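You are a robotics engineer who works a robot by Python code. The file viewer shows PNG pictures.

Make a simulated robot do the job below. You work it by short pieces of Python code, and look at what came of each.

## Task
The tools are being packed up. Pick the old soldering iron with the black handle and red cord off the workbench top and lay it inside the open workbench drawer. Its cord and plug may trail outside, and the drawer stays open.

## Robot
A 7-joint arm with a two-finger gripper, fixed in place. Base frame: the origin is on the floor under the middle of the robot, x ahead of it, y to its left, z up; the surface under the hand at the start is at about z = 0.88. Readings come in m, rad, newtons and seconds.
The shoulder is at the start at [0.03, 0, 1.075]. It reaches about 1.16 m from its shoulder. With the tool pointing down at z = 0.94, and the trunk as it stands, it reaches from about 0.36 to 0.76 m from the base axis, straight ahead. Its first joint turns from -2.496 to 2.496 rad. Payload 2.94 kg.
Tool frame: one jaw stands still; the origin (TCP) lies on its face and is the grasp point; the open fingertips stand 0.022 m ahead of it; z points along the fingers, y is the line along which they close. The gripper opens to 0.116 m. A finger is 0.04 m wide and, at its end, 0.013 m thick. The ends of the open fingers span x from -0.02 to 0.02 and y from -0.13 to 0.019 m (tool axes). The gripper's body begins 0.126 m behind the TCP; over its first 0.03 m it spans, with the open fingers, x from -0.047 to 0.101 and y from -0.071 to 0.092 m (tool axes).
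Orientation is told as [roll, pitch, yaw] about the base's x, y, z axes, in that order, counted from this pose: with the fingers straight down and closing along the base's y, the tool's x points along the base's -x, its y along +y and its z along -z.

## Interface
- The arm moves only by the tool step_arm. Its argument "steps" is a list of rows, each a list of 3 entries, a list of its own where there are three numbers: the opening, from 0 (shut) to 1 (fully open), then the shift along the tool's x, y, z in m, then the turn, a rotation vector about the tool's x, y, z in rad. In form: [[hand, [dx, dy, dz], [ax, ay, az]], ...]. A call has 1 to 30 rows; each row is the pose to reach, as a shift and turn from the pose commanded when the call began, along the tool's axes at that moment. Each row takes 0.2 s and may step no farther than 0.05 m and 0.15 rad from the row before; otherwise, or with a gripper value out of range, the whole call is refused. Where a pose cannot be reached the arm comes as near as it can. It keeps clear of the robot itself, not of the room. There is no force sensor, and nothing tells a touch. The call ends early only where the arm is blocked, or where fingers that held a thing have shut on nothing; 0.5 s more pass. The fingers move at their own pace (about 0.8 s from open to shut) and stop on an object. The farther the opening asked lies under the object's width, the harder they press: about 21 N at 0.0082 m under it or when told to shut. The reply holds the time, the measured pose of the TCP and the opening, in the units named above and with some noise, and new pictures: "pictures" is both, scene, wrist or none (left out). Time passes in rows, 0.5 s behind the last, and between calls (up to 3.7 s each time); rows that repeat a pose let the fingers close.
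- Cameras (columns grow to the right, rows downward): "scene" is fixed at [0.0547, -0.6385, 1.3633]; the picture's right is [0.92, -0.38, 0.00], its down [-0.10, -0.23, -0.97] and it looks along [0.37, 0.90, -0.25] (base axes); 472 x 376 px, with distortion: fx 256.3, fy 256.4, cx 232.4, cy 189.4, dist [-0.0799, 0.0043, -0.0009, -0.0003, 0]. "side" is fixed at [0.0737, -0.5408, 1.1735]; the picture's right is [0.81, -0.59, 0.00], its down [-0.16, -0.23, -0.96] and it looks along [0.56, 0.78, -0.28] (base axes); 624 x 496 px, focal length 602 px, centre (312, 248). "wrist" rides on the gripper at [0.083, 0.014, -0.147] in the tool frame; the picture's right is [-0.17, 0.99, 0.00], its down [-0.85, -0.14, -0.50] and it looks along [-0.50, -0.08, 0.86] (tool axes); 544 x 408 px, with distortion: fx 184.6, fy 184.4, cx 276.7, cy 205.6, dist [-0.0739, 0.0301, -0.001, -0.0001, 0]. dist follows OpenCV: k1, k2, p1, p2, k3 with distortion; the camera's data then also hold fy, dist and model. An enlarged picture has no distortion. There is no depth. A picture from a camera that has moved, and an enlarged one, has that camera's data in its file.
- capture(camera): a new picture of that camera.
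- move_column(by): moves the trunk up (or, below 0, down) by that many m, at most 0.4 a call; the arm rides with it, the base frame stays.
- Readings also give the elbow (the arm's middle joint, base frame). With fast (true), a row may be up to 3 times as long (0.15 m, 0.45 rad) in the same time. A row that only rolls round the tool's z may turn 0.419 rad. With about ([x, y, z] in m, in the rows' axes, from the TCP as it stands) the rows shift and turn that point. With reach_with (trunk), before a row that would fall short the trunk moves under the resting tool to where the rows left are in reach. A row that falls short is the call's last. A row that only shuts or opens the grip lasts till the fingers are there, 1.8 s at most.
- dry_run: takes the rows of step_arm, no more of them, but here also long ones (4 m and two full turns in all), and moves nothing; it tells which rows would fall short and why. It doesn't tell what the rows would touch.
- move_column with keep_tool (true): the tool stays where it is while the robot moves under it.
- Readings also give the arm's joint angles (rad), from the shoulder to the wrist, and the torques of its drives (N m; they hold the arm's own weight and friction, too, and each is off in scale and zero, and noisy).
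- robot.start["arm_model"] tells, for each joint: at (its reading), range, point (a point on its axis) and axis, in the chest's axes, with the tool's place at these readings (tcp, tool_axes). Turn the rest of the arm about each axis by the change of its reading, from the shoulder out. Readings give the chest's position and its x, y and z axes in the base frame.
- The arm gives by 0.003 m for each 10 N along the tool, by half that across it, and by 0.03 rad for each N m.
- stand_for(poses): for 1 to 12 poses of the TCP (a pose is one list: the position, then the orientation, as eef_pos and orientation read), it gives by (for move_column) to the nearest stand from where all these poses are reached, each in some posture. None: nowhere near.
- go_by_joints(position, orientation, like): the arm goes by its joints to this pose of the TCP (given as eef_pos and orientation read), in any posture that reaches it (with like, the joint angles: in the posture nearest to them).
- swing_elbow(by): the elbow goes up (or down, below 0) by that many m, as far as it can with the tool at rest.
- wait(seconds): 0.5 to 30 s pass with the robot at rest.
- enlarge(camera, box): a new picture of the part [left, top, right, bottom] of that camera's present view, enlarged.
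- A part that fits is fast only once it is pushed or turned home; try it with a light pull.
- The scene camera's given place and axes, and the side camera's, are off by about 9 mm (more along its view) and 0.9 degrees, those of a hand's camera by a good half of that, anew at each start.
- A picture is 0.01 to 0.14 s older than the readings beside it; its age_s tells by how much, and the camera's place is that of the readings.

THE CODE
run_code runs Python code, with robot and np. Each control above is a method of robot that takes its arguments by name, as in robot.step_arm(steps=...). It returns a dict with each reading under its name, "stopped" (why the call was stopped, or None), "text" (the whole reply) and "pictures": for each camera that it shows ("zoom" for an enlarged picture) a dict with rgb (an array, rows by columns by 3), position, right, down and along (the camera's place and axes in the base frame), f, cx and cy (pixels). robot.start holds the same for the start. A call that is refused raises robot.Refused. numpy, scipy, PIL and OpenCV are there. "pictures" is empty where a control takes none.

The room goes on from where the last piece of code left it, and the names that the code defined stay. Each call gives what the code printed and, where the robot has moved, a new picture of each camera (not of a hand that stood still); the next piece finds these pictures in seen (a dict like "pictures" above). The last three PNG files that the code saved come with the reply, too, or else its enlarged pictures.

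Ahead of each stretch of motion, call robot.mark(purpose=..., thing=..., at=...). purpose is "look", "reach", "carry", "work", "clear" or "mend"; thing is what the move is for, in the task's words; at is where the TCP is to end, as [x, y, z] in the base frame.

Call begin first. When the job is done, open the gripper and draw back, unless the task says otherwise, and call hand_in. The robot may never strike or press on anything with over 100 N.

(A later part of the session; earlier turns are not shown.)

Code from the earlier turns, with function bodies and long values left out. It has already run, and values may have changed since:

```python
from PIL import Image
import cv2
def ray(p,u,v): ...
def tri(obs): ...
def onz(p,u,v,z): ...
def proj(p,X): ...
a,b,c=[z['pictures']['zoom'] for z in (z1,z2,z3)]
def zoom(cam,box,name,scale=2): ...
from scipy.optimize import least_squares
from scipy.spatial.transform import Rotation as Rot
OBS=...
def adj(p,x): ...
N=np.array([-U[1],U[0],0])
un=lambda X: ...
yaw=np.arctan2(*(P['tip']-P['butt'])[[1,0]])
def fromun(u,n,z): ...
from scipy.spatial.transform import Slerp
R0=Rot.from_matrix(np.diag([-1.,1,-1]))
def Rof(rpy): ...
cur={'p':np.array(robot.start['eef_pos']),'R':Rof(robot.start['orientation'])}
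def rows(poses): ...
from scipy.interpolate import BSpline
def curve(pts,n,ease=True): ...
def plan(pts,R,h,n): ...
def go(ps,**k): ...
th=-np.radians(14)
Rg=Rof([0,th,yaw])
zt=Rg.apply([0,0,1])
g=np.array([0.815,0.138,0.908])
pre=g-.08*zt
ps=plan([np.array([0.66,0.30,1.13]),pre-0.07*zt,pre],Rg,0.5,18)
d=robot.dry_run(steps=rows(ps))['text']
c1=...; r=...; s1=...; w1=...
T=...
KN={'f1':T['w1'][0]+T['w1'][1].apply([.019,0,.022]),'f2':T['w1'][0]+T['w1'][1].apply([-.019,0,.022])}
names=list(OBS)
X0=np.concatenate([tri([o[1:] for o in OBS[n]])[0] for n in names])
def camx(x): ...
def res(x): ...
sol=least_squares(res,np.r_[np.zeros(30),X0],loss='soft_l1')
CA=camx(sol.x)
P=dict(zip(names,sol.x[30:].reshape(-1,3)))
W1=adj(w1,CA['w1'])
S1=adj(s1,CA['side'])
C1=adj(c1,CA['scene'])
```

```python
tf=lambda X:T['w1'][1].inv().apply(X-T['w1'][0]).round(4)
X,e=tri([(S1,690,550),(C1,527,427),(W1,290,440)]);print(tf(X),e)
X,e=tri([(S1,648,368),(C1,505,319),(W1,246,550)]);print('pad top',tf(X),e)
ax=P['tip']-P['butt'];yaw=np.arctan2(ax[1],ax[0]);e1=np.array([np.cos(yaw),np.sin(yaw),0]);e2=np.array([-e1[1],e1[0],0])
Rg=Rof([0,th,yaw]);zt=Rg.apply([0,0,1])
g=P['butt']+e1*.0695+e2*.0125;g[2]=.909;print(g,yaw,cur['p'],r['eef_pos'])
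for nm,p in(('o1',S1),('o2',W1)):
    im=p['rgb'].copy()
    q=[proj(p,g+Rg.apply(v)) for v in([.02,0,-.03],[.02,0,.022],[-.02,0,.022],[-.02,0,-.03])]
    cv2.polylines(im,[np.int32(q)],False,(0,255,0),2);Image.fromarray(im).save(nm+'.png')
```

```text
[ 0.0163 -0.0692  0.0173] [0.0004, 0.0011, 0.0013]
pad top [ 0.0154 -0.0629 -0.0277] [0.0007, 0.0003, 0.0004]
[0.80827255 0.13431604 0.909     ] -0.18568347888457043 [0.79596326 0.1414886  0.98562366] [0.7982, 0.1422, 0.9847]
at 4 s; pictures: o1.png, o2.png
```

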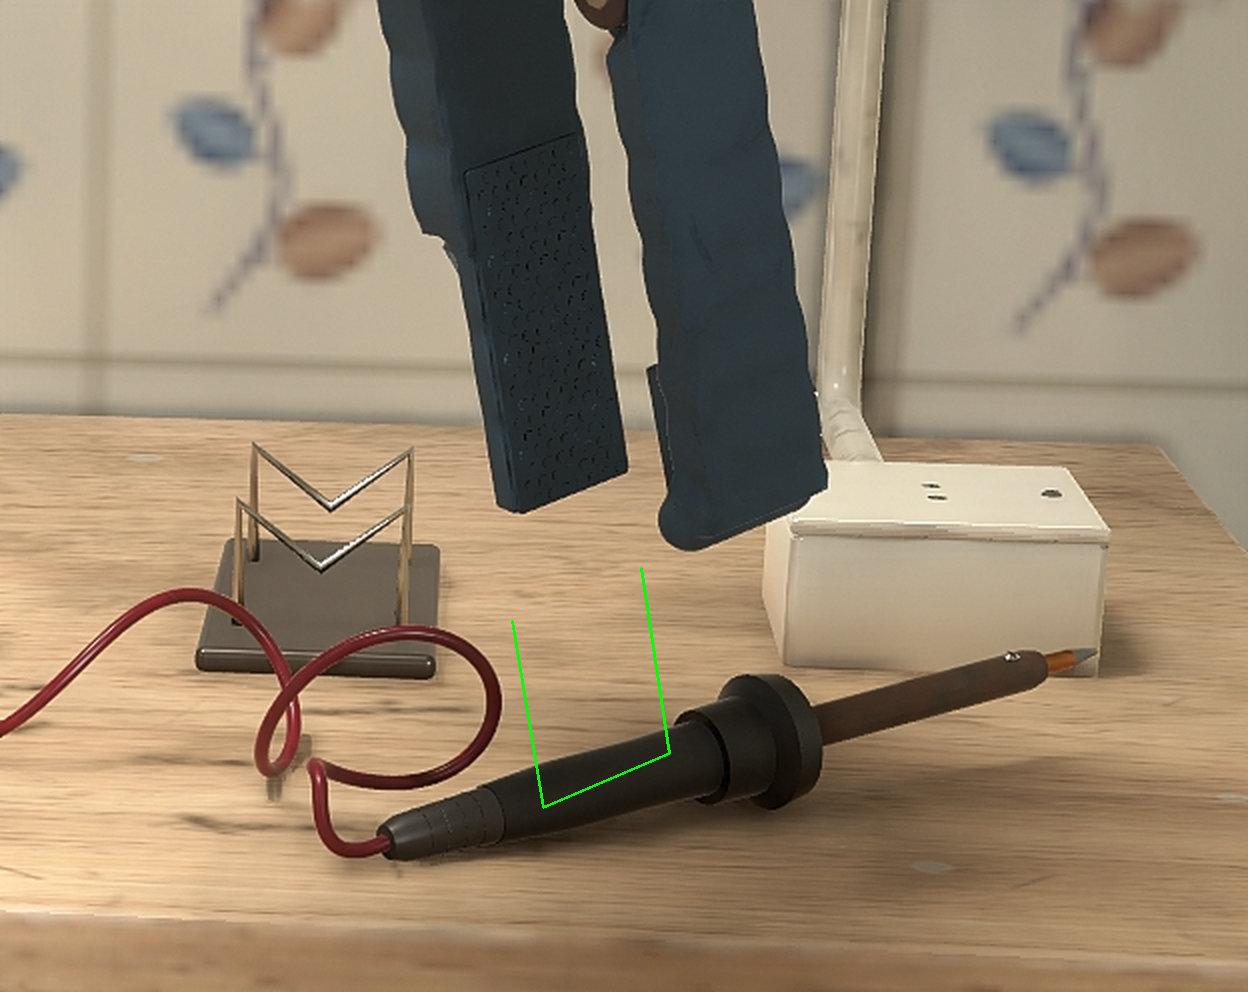

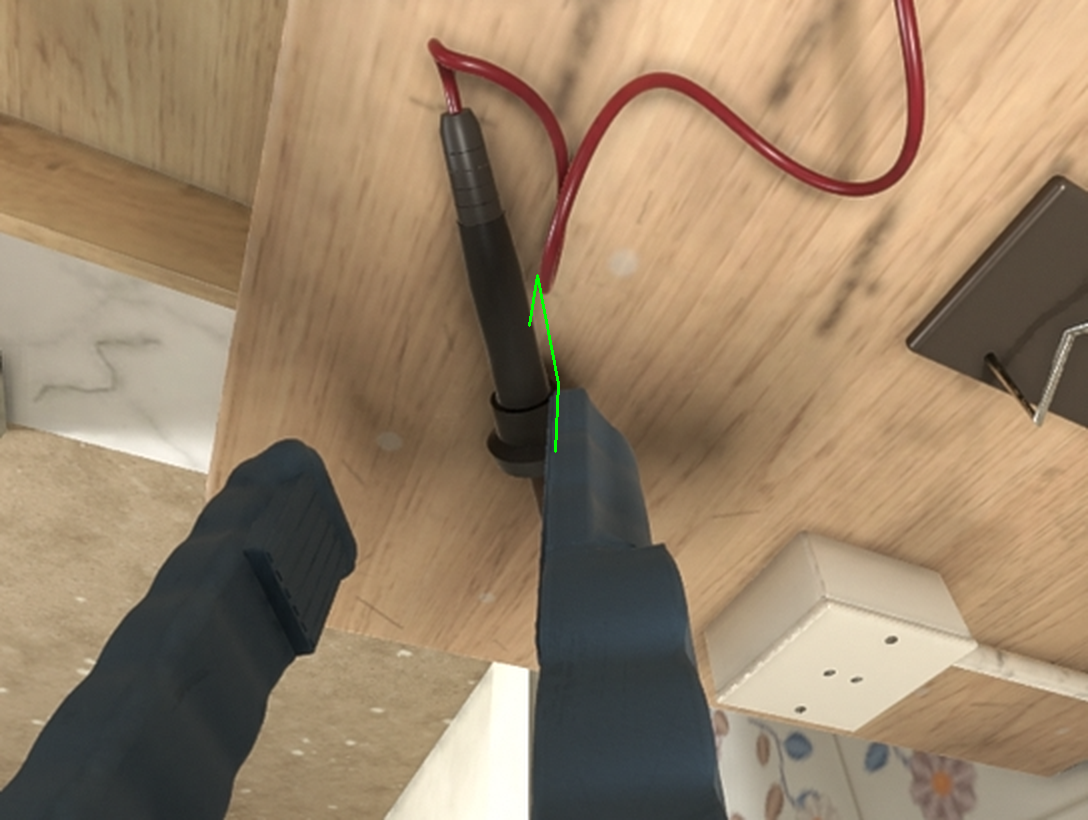

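```python
cur['p']=cur['p']+0.7*(np.array(r['eef_pos'])-cur['p'])
cur['R']=Rof([0,-0.2415,-0.178])
g=P['butt']+e1*.071+e2*.013;g[2]=.9095
ps=plan([g-.04*zt+e2*.002,g],Rg,0.36,6)
robot.mark(purpose='reach',thing='soldering iron',at=[float(v) for v in g])
r=go(ps);print(g)
w2=zoom('wrist',[190,110,350,270],'w2');s3=zoom('side',[370,180,500,280],'s3')
```

```text
time: 6.6
eef_pos: [0.8089, 0.1335, 0.9134]
orientation: [0.003, -0.25, -0.183]
opening: 0.0428
joint angles: [-0.468, 0.524, 0.178, 0.0, -0.07, 0.443, 0.302]
joint torques: [0.23, -28.84, -1.31, -5.82, -0.14, -0.37, 0.0]
elbow: [0.51, 0.1222, 1.2568]
joints allow a turn about the tool's z of: [2.618, -3.491]
trunk travel left (down, up): [-0.254, 0.236]
chest position: [0.0034, 0.0001, 1.1589]
chest axes: [[1.0, 0.0, -0.0026], [0.0, 1.0, -0.0008], [0.0026, 0.0008, 1.0]]
[0.80983908 0.13453052 0.9095    ]
at 7 s; pictures: scene, wrist, side, w2.png, s3.png
```

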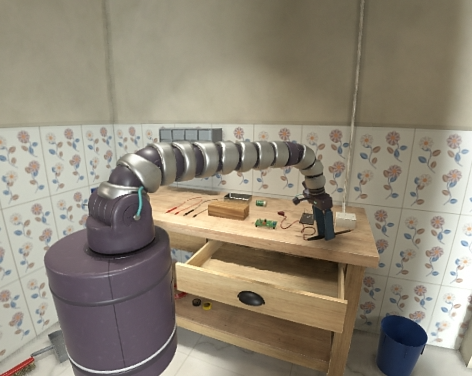

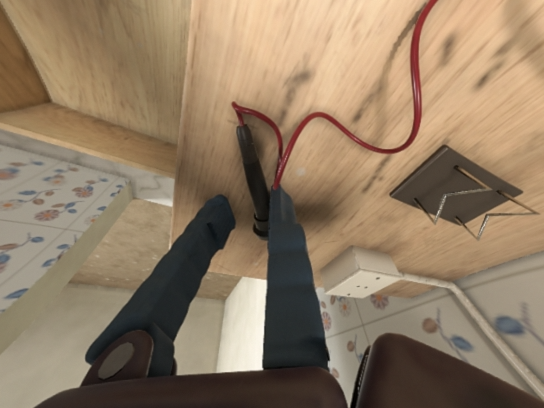

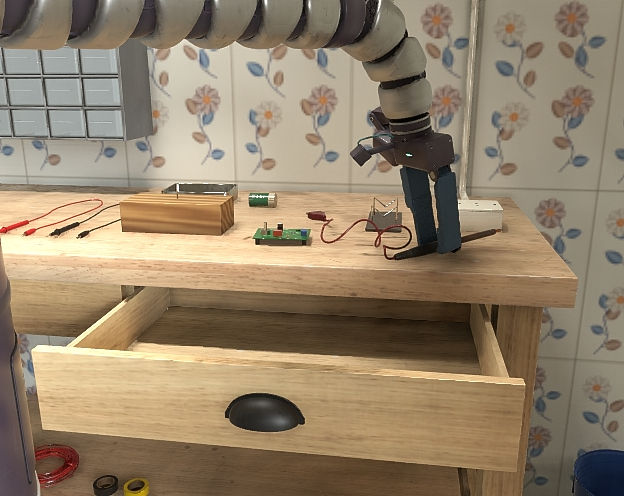

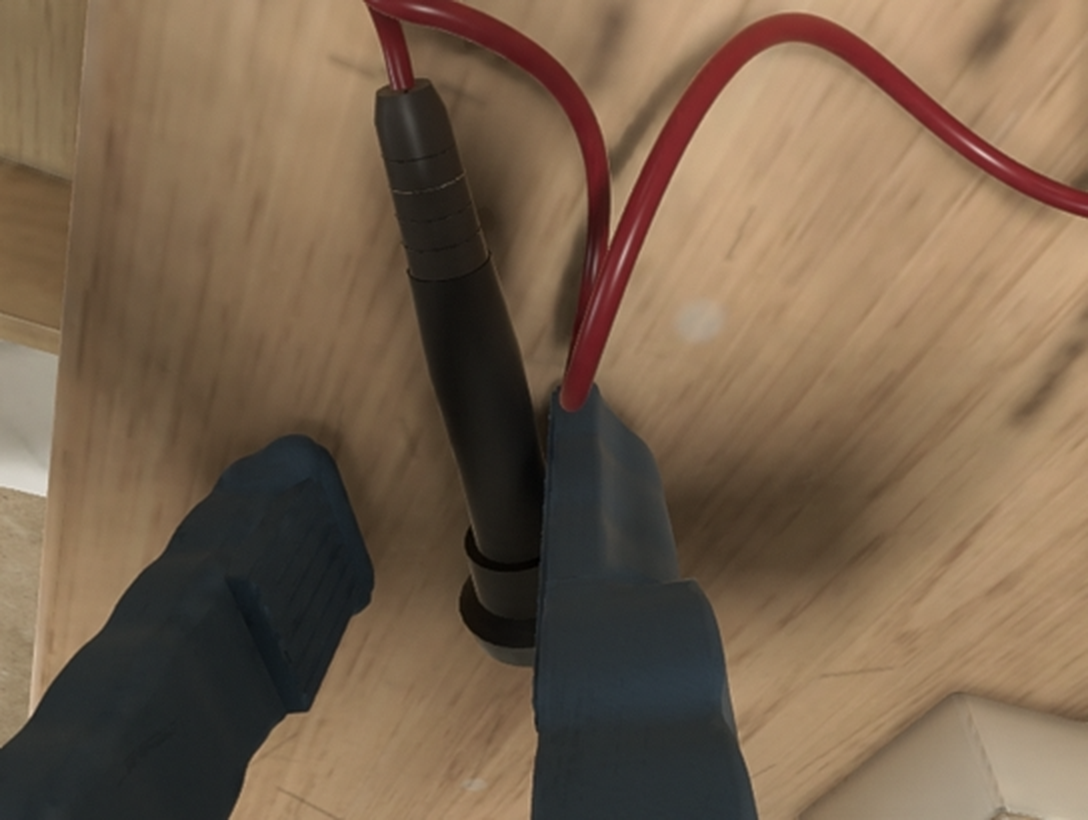

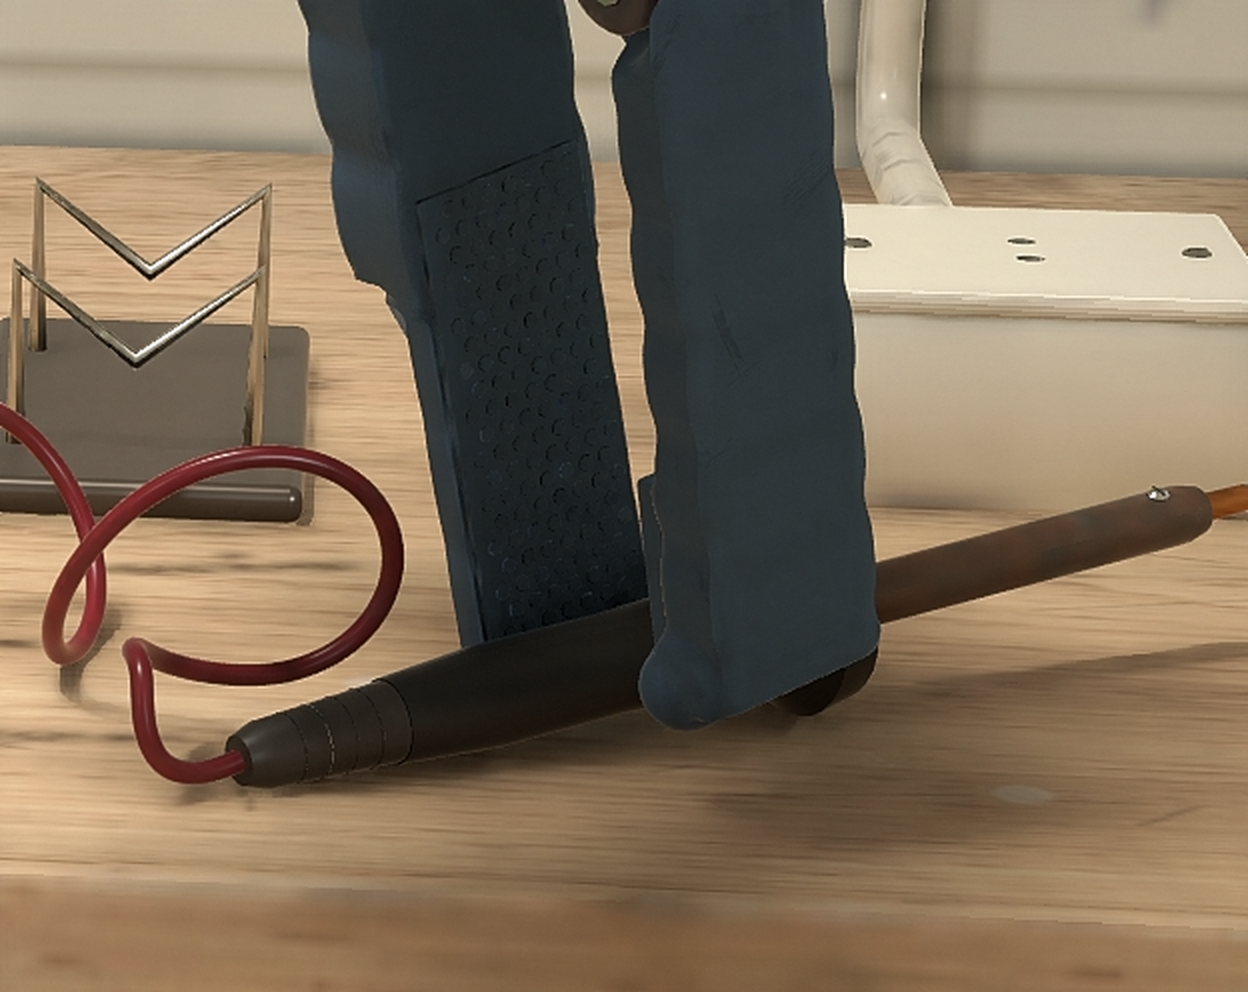

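```python
q=robot.capture(camera='wrist');print(q['text'])
T['w2']=(np.array(q.get('eef_pos',r['eef_pos'])),Rof(q.get('orientation',r['orientation'])))
def wadj(p,R): return adj(p,np.r_[R.apply(sol.x[12:15]),R.apply(sol.x[15:18])])
W2=wadj(w2,T['w2'][1]);S3=adj(s3,CA['side'])
print(w2['position'],q['pictures']['wrist']['position'],r['pictures'].keys())
print('butt',tri([(W2,401,88),(S3,240,762)]),tri([(W2,401,88),(W1,455,112)]))
print('spot2',tri([(W2,700,322),(C1,403,526)]),tri([(W2,700,322),(W1,623,263)]))
print('spot3',tri([(W2,474,785),(W1,487,598)]))
print('mov tip',tri([(W2,298,436),(S3,683,729)]))
print('relief',tri([(W2,449,266),(S3,394,722)]))
```

```text
taken
[0.6983 0.1666 1.0373] [0.6983 0.1666 1.0373] dict_keys([])
butt (array([0.7392, 0.1324, 0.8846]), [0.0017, 0.0017]) (array([0.7224, 0.147 , 0.9449]), [0.0001, 0.0001])
spot2 (array([0.803 , 0.1651, 0.8794]), [0.0025, 0.0025]) (array([0.7931, 0.1656, 0.8973]), [0.0007, 0.0007])
spot3 (array([0.9439, 0.05  , 0.8888]), [0.0003, 0.0003])
mov tip (array([0.791 , 0.0821, 0.8935]), [0.0005, 0.0005])
relief (array([0.7692, 0.1263, 0.8881]), [0.0016, 0.0016])
at 7 s; pictures: none, as the robot has not moved
```

```python
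def onplane(p,u,v,X,n):
    o,d=ray(p,u,v);return o+d*((X-o)@n)/(d@n)
for (p1,p3) in(((466,171),(418,203)),((578,132),(572,140))):
    A1=onplane(S1,*p1,T['w1'][0],T['w1'][1].apply([0,1,0]));A3=onplane(S3,*p3,T['w2'][0],T['w2'][1].apply([0,1,0]))
    print(A1.round(4),A3.round(4),(A3-A1).round(4),tf(A1),T['w2'][1].inv().apply(A3-T['w2'][0]).round(4))
print(T['w2'][0]-T['w1'][0])
for n,uv in(('butt',(401,88)),('spot2',(700,322)),('spot3',(474,785))):print(n,proj(W2,P[n]).round(),uv)
w2b=zoom('wrist',[240,150,320,220],'w2b')
c3=zoom('scene',[300,210,350,250],'c3')
```

```text
[0.7667 0.1478 1.0461] [0.7794 0.1387 0.9749] [ 0.0127 -0.0091 -0.0712] [ 0.0165  0.     -0.0673] [ 0.0138 -0.     -0.067 ]
[0.7988 0.1421 1.0539] [0.8104 0.133  0.9832] [ 0.0116 -0.0091 -0.0706] [-0.017 -0.    -0.067] [-0.0187 -0.     -0.0673]
[ 0.0107 -0.0087 -0.0713]
butt [413.  62.] (401, 88)
spot2 [701. 306.] (700, 322)
spot3 [476. 778.] (474, 785)
at 7 s; pictures: w2b.png, c3.png
```

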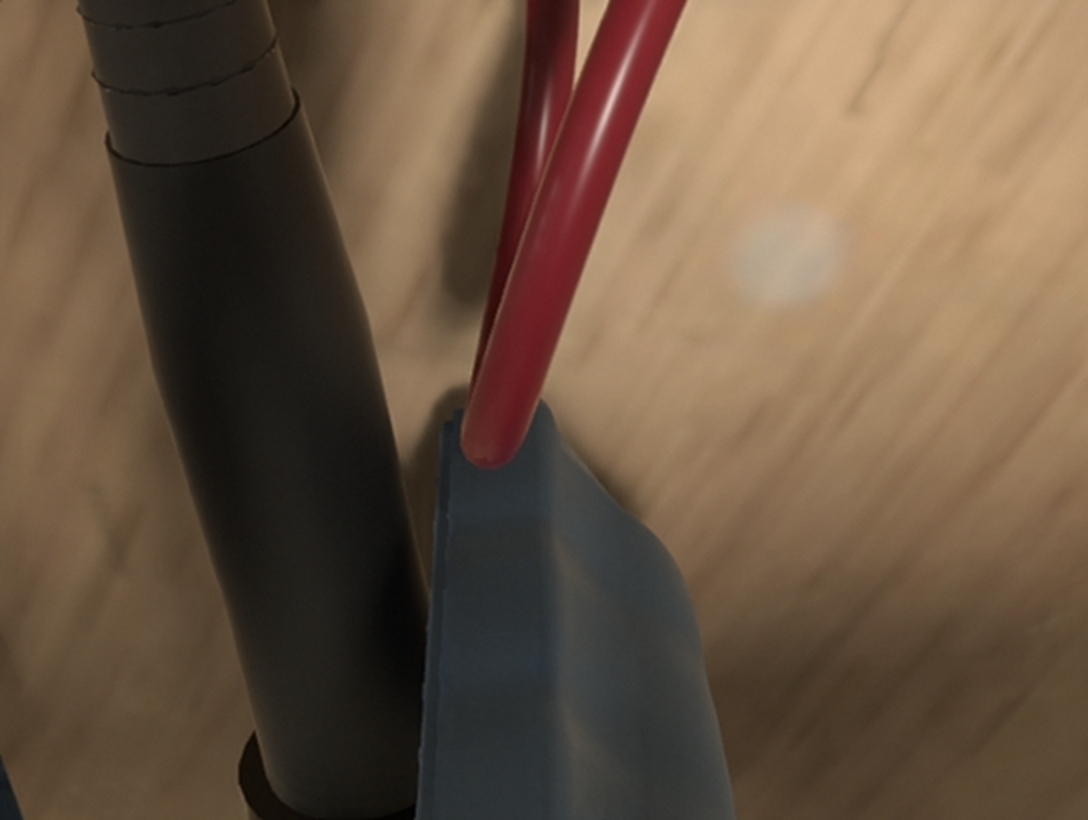

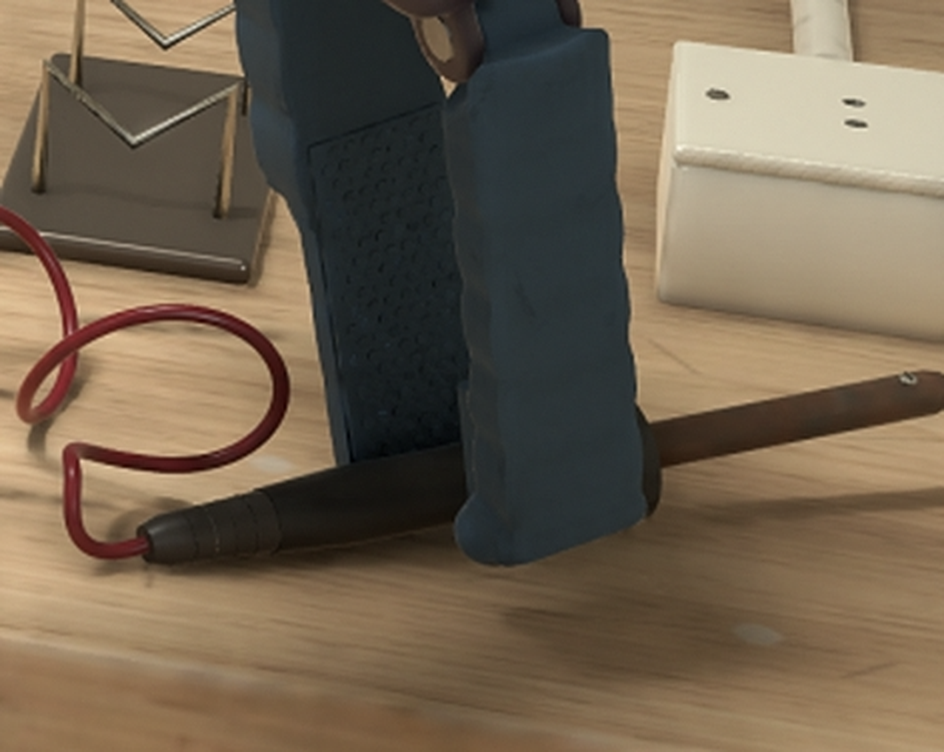

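```python
g2=cur['p']+np.array([0,0,-.002])-e2*.0007
robot.mark(purpose='reach',thing='soldering iron',at=[float(v) for v in g2])
r=go([(0.28,g2,Rg),(0.0,g2,Rg)])
w3=zoom('wrist',[190,110,350,270],'w3');s4=zoom('side',[370,180,500,280],'s4')
```

```text
time: 7.2
eef_pos: [0.8095, 0.1306, 0.9117]
orientation: [0.002, -0.248, -0.188]
opening: 0.0097
joint angles: [-0.468, 0.524, 0.18, 0.002, -0.072, 0.442, 0.307]
joint torques: [0.28, -31.48, -1.31, -7.66, -0.2, -0.84, -0.05]
elbow: [0.51, 0.1227, 1.2525]
joints allow a turn about the tool's z of: [2.618, -3.491]
trunk travel left (down, up): [-0.254, 0.236]
chest position: [0.0035, 0.0001, 1.1589]
chest axes: [[1.0, 0.0, -0.0026], [0.0, 1.0, -0.0007], [0.0026, 0.0007, 1.0]]
at 7 s; pictures: scene, wrist, side, w3.png, s4.png
```

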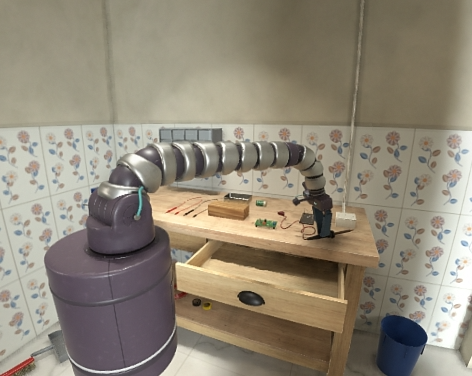

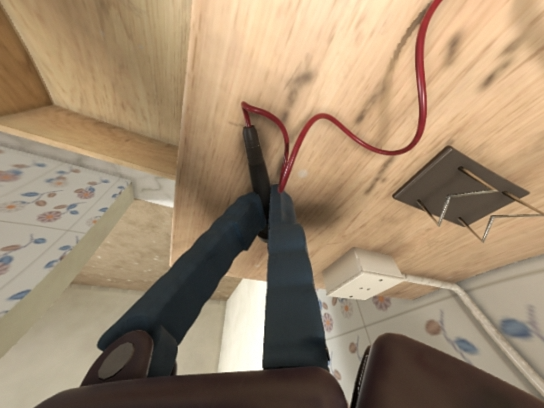

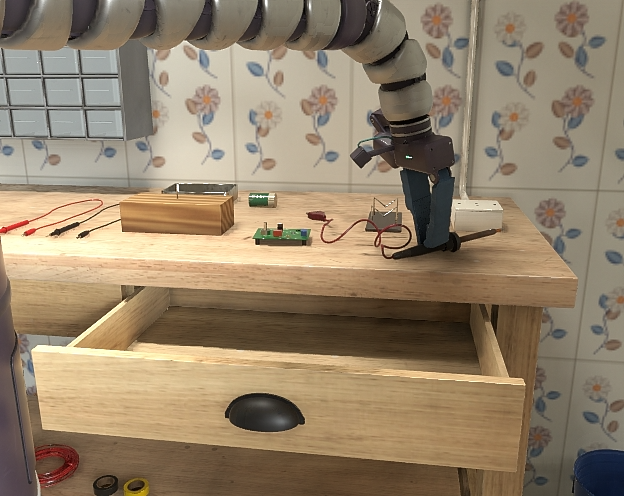

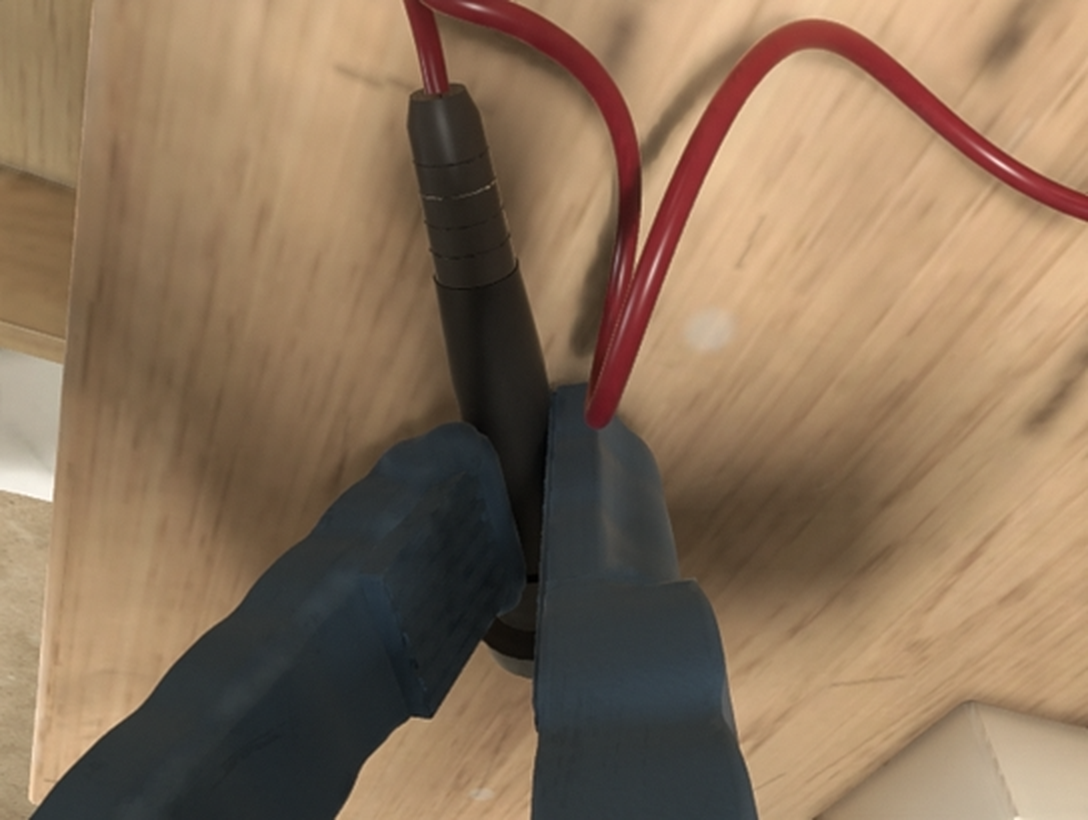

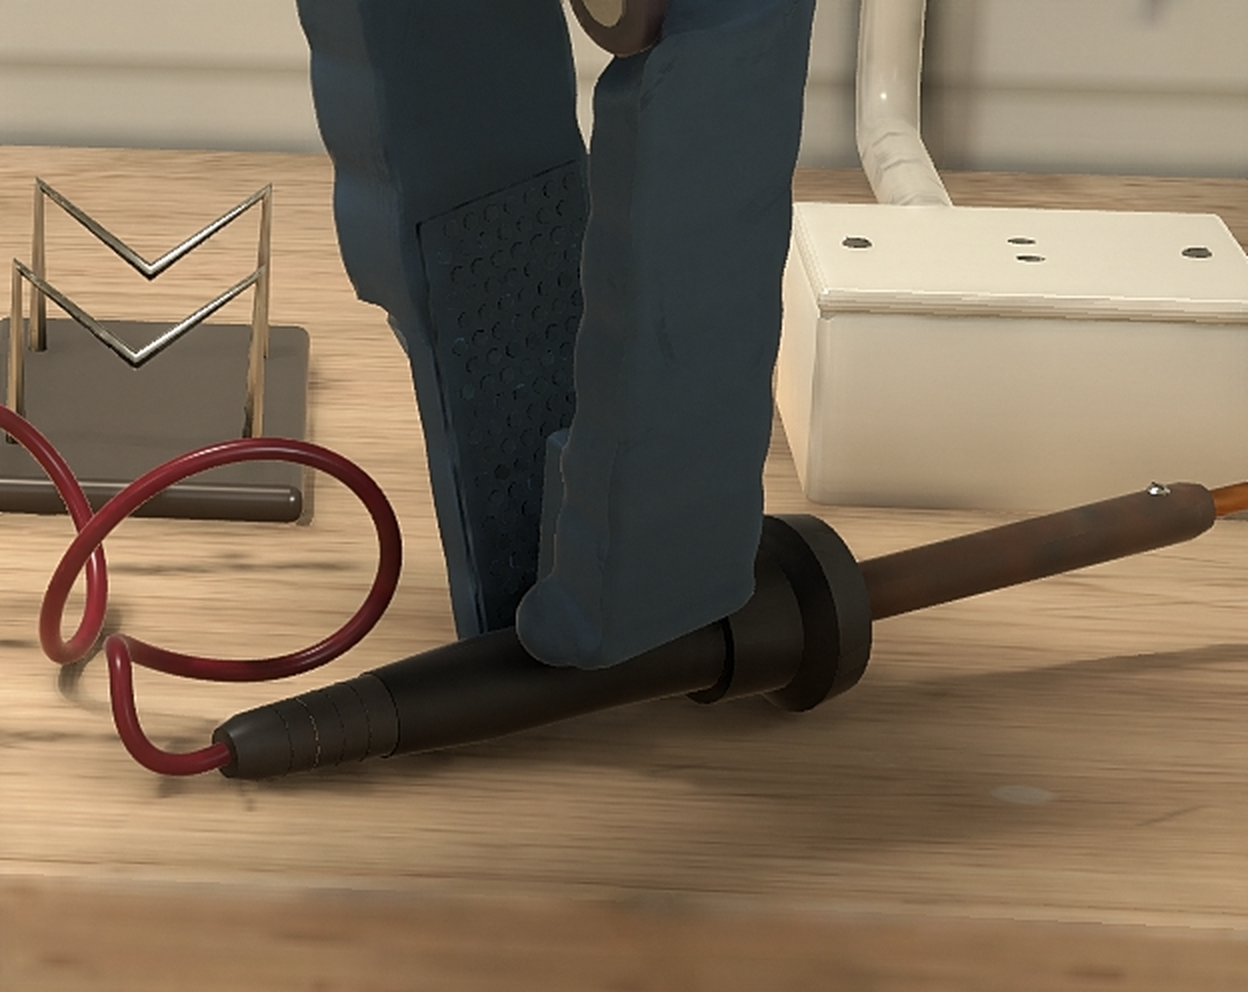

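```python
T['w3']=(np.array(r['eef_pos']),Rof(r['orientation']))
W3=wadj(w3,T['w3'][1]);S4=adj(s4,CA['side'])
tf3=lambda X:T['w3'][1].inv().apply(X-T['w3'][0]).round(4)
for n,o in(('movtip',[(W3,460,423),(S4,572,668)]),('lobe inner',[(W3,490,450),(S4,517,622)]),('padtop',[(W3,383,577),(S4,547,436)]),('butt',[(W3,436,93),(S4,226,751)]),('relief',[(W3,476,272),(S4,381,713)])):
    X,e=tri(o);print(n,X,e,tf3(X))
s5=zoom('side',[405,220,460,262],'s5');c5=zoom('scene',[308,222,340,248],'c5');w5=zoom('wrist',[230,165,300,235],'w5')
```

```text
movtip [0.7958 0.1132 0.8951] [0.0008, 0.0008] [ 0.014  -0.0197  0.0135]
lobe inner [0.7936 0.1213 0.904 ] [0.0024, 0.0024] [ 0.0153 -0.0121  0.004 ]
padtop [0.7833 0.109  0.9403] [0.001, 0.001] [ 0.014  -0.026  -0.0331]
butt [0.739  0.1364 0.8854] [0.0012, 0.0012] [ 0.0746 -0.0075  0.0082]
relief [0.7685 0.1295 0.8887] [0.0009, 0.0009] [ 0.0445 -0.0088  0.0124]
at 7 s; pictures: s5.png, c5.png, w5.png
```

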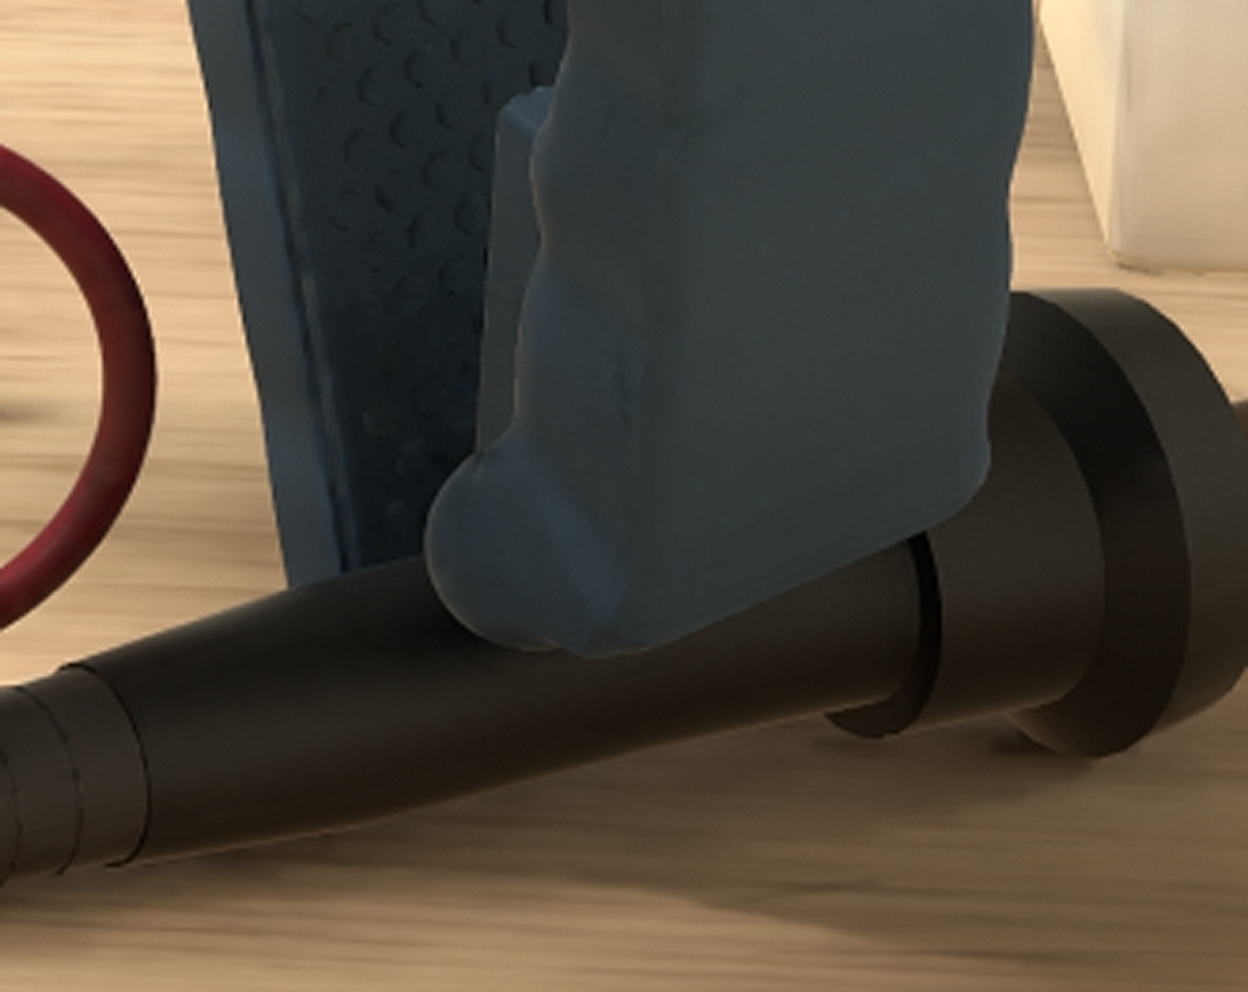

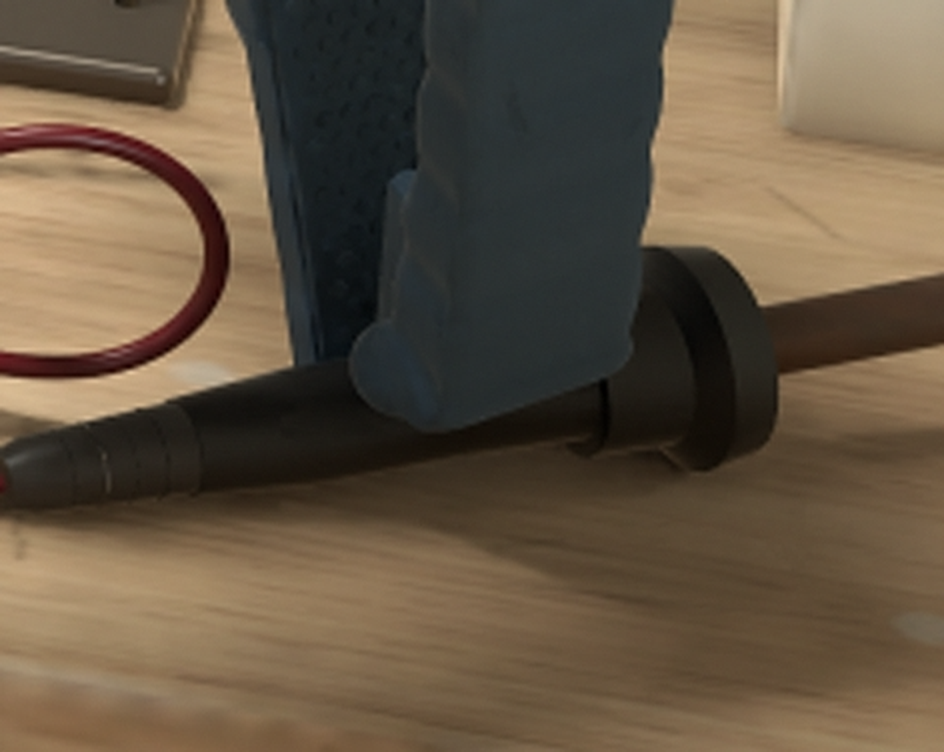

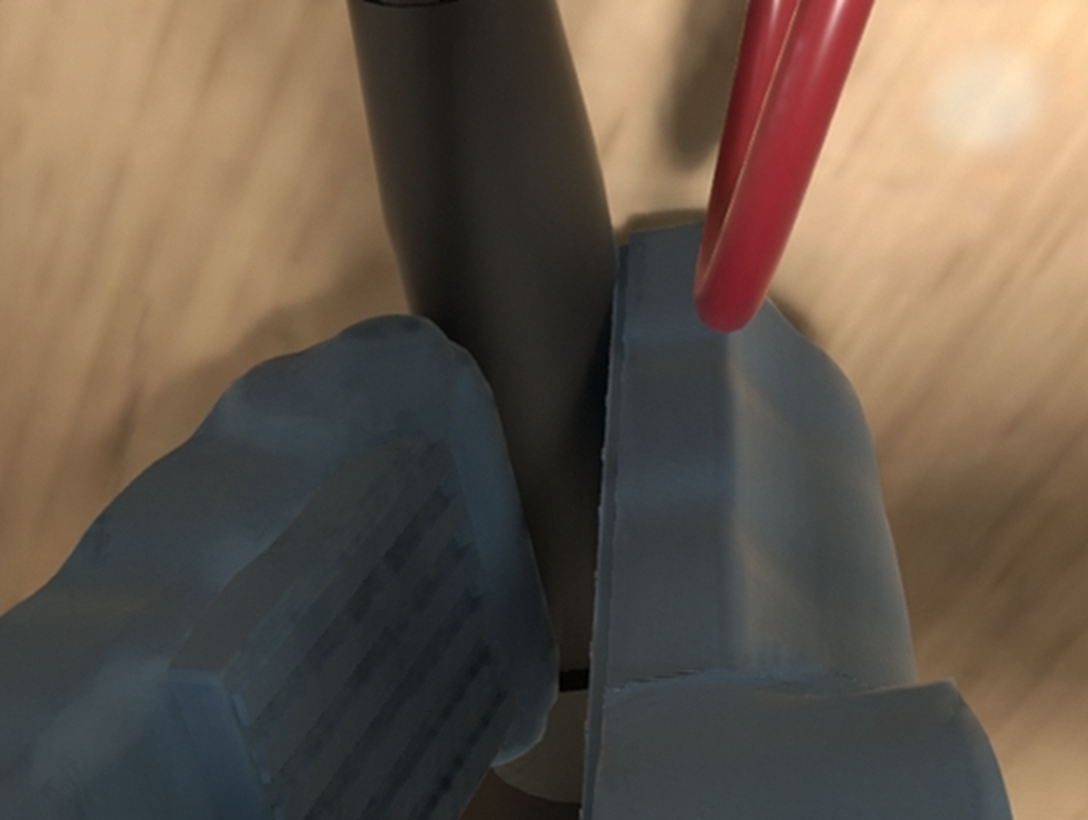

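```python
cur['p']=cur['p']+np.array([-.0004,-.0018,.0038]);cur['R']=Rof([0.001,-0.247,-0.186])
Bp=np.array([0.7387,0.1357,0.8853]);yaw2=-0.192
e1=np.array([np.cos(yaw2),np.sin(yaw2),0]);e2=np.array([-e1[1],e1[0],0]);axd=e1+np.array([0,0,.107]);axd/=np.linalg.norm(axd)
print([tf3(Bp+axd*s) for s in(0,.031,.06,.096)])
def grasp(pit,rol,clear=.0007):
    R=Rof([np.radians(rol),-np.radians(pit),yaw2])
    stp=Bp+axd*.096
    p=stp-R.apply([-.0225,-.0112,0.01]);z=R.apply([0,0,1])
    low=(p+R.apply([.018,0,.022]))[2];p=p+z*((.88+clear-low)/z[2])
    return p,R
for pit in(6,7,8,9,10,11):
    p,R=grasp(pit,8)
    print(pit,p.round(4),R.apply([0,0,1]).round(3),[R.inv().apply(Bp+axd*s-p).round(4) for s in(.058,.09)],'movtip z',(p+R.apply([.016,-.037,.017]))[2].round(4),robot.dry_run(steps=rows([(.24,p,R)]))['text'])
```

```text
[array([ 0.0748, -0.0082,  0.0083]), array([ 0.0441, -0.0084,  0.0126]), array([ 0.0154, -0.0085,  0.0167]), array([-0.0202, -0.0086,  0.0218])]
6 [0.8112 0.1315 0.9042] [ 0.128  0.117 -0.985] [array([ 0.0155, -0.0112,  0.0098]), array([-0.0165, -0.0112,  0.0097])] movtip z 0.8807 would fall short: row 1 (row 1: the arm can't take that pose from this posture; short by 0.003 m and 0.087 rad; no clear posture reaches the last pose from here; it does with the tool turned by [0.262, -0.052, 0.035] rad about the base axes; with reach_with the robot looks for a place from which the rows are in reach)
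7 [0.8109 0.1315 0.9045] [ 0.145  0.114 -0.983] [array([ 0.0155, -0.0111,  0.0098]), array([-0.0165, -0.0112,  0.0103])] movtip z 0.8807 every row is in reach
8 [0.8106 0.1314 0.9048] [ 0.162  0.11  -0.981] [array([ 0.0155, -0.011 ,  0.0098]), array([-0.0165, -0.0112,  0.0109])] movtip z 0.8808 every row is in reach
9 [0.8104 0.1314 0.905 ] [ 0.179  0.107 -0.978] [array([ 0.0155, -0.0109,  0.0099]), array([-0.0165, -0.0112,  0.0115])] movtip z 0.8808 every row is in reach
10 [0.8101 0.1314 0.9053] [ 0.195  0.104 -0.975] [array([ 0.0154, -0.0108,  0.0099]), array([-0.0165, -0.0111,  0.012 ])] movtip z 0.8809 every row is in reach
11 [0.8098 0.1313 0.9055] [ 0.212  0.101 -0.972] [array([ 0.0154, -0.0107,  0.0099]), array([-0.0165, -0.0111,  0.0126])] movtip z 0.8809 every row is in reach
at 7 s; pictures: scene, wrist, side
```

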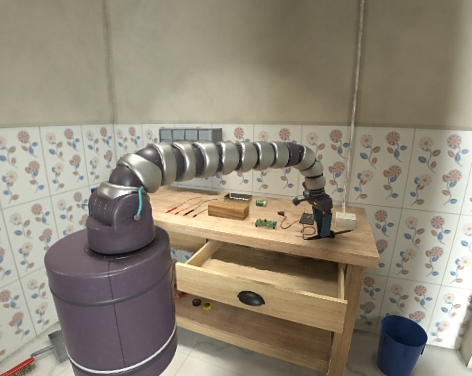

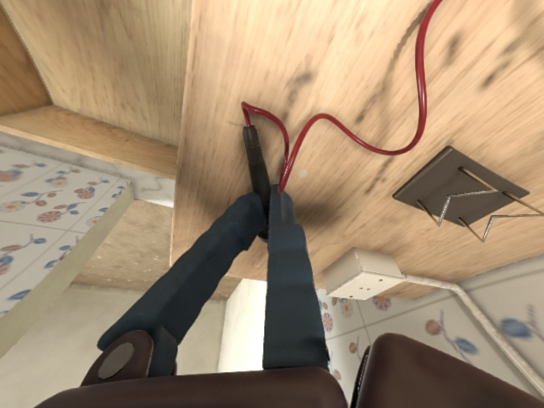

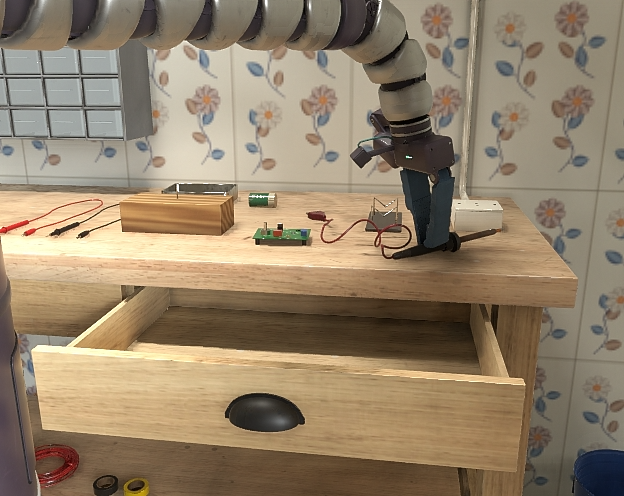

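```python
p,R=grasp(9,8,clear=.001);z=R.apply([0,0,1])
Rp=Rof([np.radians(8),-np.radians(9),-0.7])
d=robot.dry_run(steps=rows([(.24,p,R),(0,p-.03*z,R),(0,p-.06*z-.02*N,R),(0,fromun(.44,.45,.97),Rp),(0,fromun(.40,.45,.745),Rp)]))['text'];print(d)
if 'every row' in d:
    robot.mark(purpose='mend',thing='soldering iron',at=[float(v) for v in p])
    first=(.24,cur['p'].copy(),cur['R']);cur['h']=.24
    ps=[first]+plan([(cur['p']+p)/2+e2*.0015+np.array([0,0,.001]),p],R,.24,4)
    r=go(ps);print(p)
    w6=zoom('wrist',[190,110,350,270],'w6');s6=zoom('side',[370,180,500,280],'s6')
```

```text
every row is in reach
time: 9.1
eef_pos: [0.8098, 0.1309, 0.9035]
orientation: [0.137, -0.16, -0.196]
opening: 0.0276
joint angles: [-0.293, 0.555, 0.112, -0.049, 0.113, 0.492, 0.257]
joint torques: [0.43, -30.11, -0.69, -6.3, 0.46, -0.32, -0.08]
elbow: [0.5264, 0.0793, 1.2316]
joints allow a turn about the tool's z of: [2.618, -3.316]
trunk travel left (down, up): [-0.254, 0.236]
chest position: [0.0035, -0.0002, 1.1594]
chest axes: [[1.0, 0.0, -0.0027], [0.0, 1.0, -0.0005], [0.0027, 0.0005, 1.0]]
[0.81030851 0.13136782 0.9053335 ]
at 9 s; pictures: scene, wrist, side, w6.png, s6.png
```

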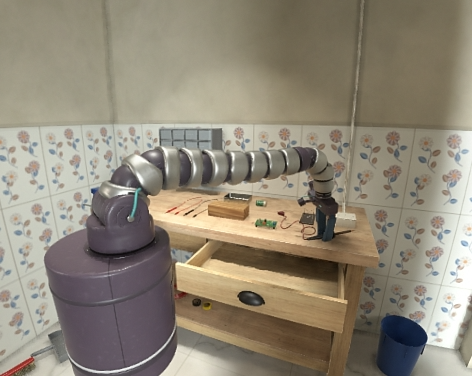

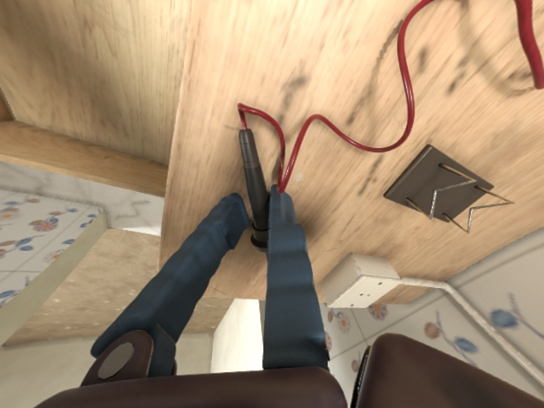

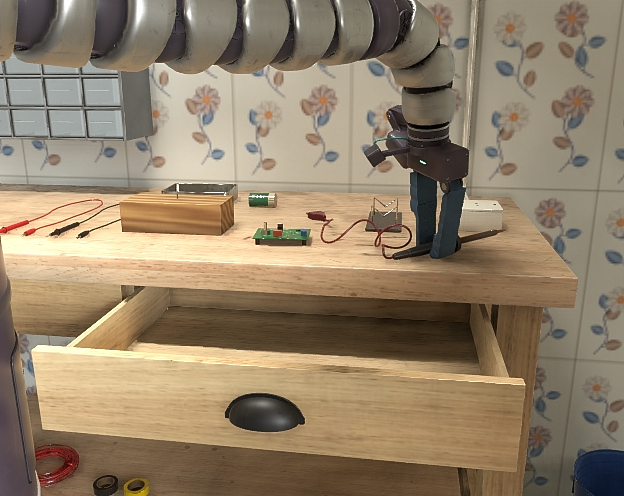

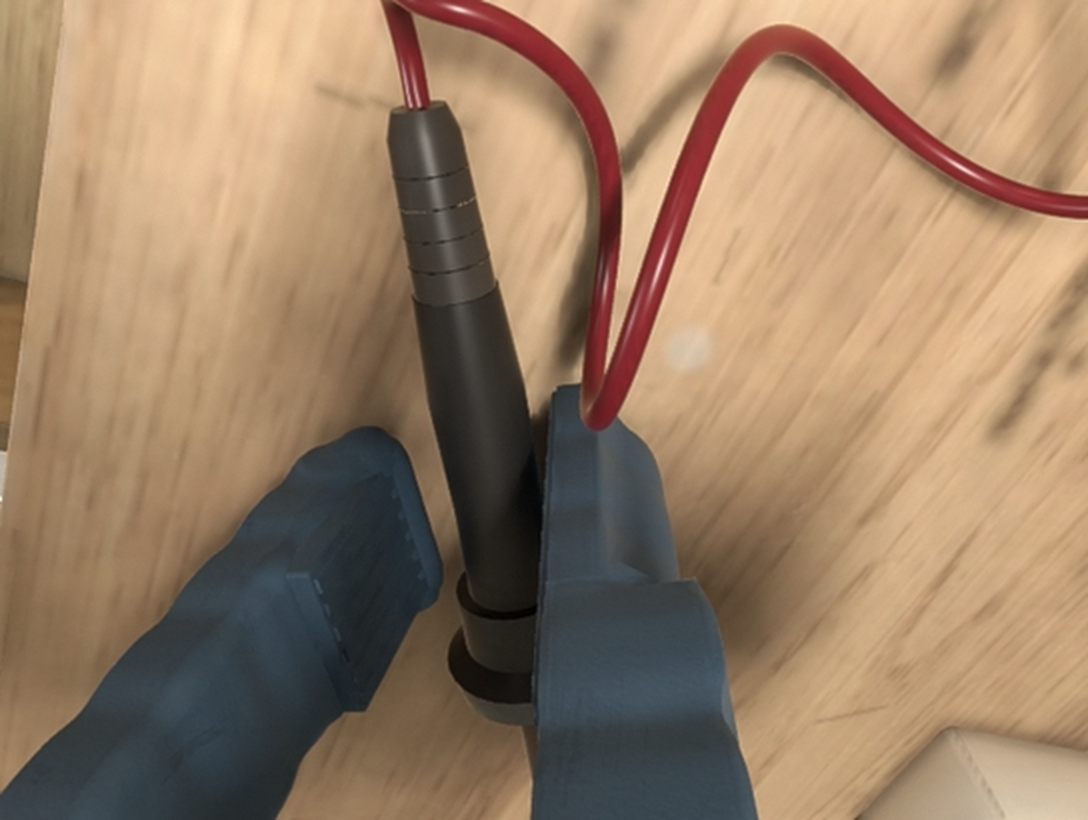

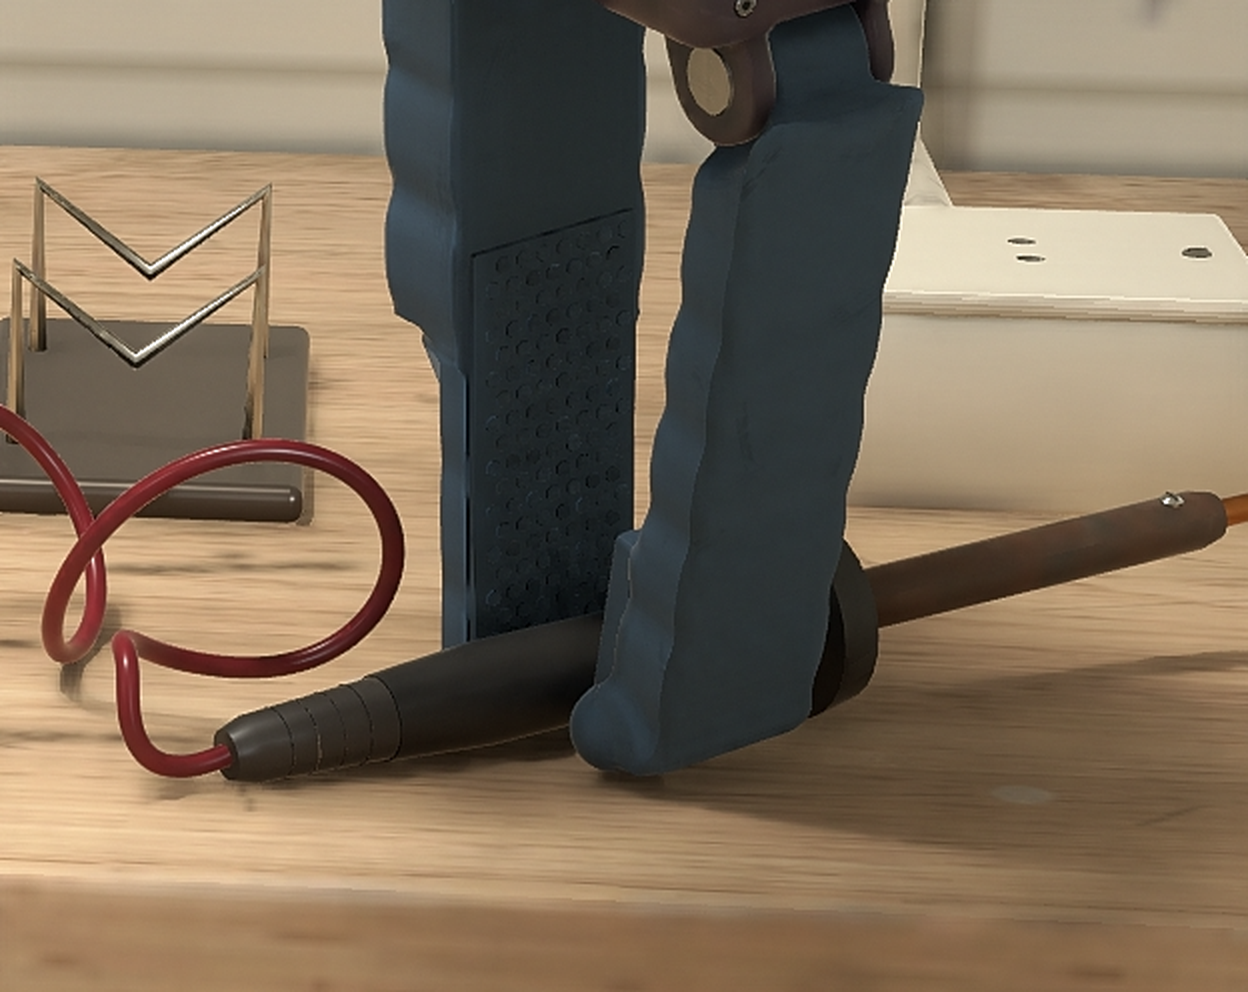

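```python
robot.mark(purpose='reach',thing='soldering iron',at=[float(v) for v in p])
r=go([(0.0,cur['p'].copy(),cur['R'])])
w7=zoom('wrist',[190,110,350,270],'w7');s7=zoom('side',[370,180,500,280],'s7')
```

```text
time: 9.6
eef_pos: [0.8107, 0.1312, 0.9038]
orientation: [0.137, -0.16, -0.196]
opening: 0.017
joint angles: [-0.29, 0.557, 0.112, -0.051, 0.115, 0.496, 0.257]
joint torques: [-0.68, -30.88, -0.59, -6.41, 0.34, -0.17, -0.07]
elbow: [0.5263, 0.0774, 1.2315]
joints allow a turn about the tool's z of: [2.618, -3.316]
trunk travel left (down, up): [-0.254, 0.236]
chest position: [0.0035, -0.0002, 1.1594]
chest axes: [[1.0, -0.0001, -0.0027], [0.0001, 1.0, -0.0005], [0.0027, 0.0005, 1.0]]
at 10 s; pictures: scene, wrist, side, w7.png, s7.png
```

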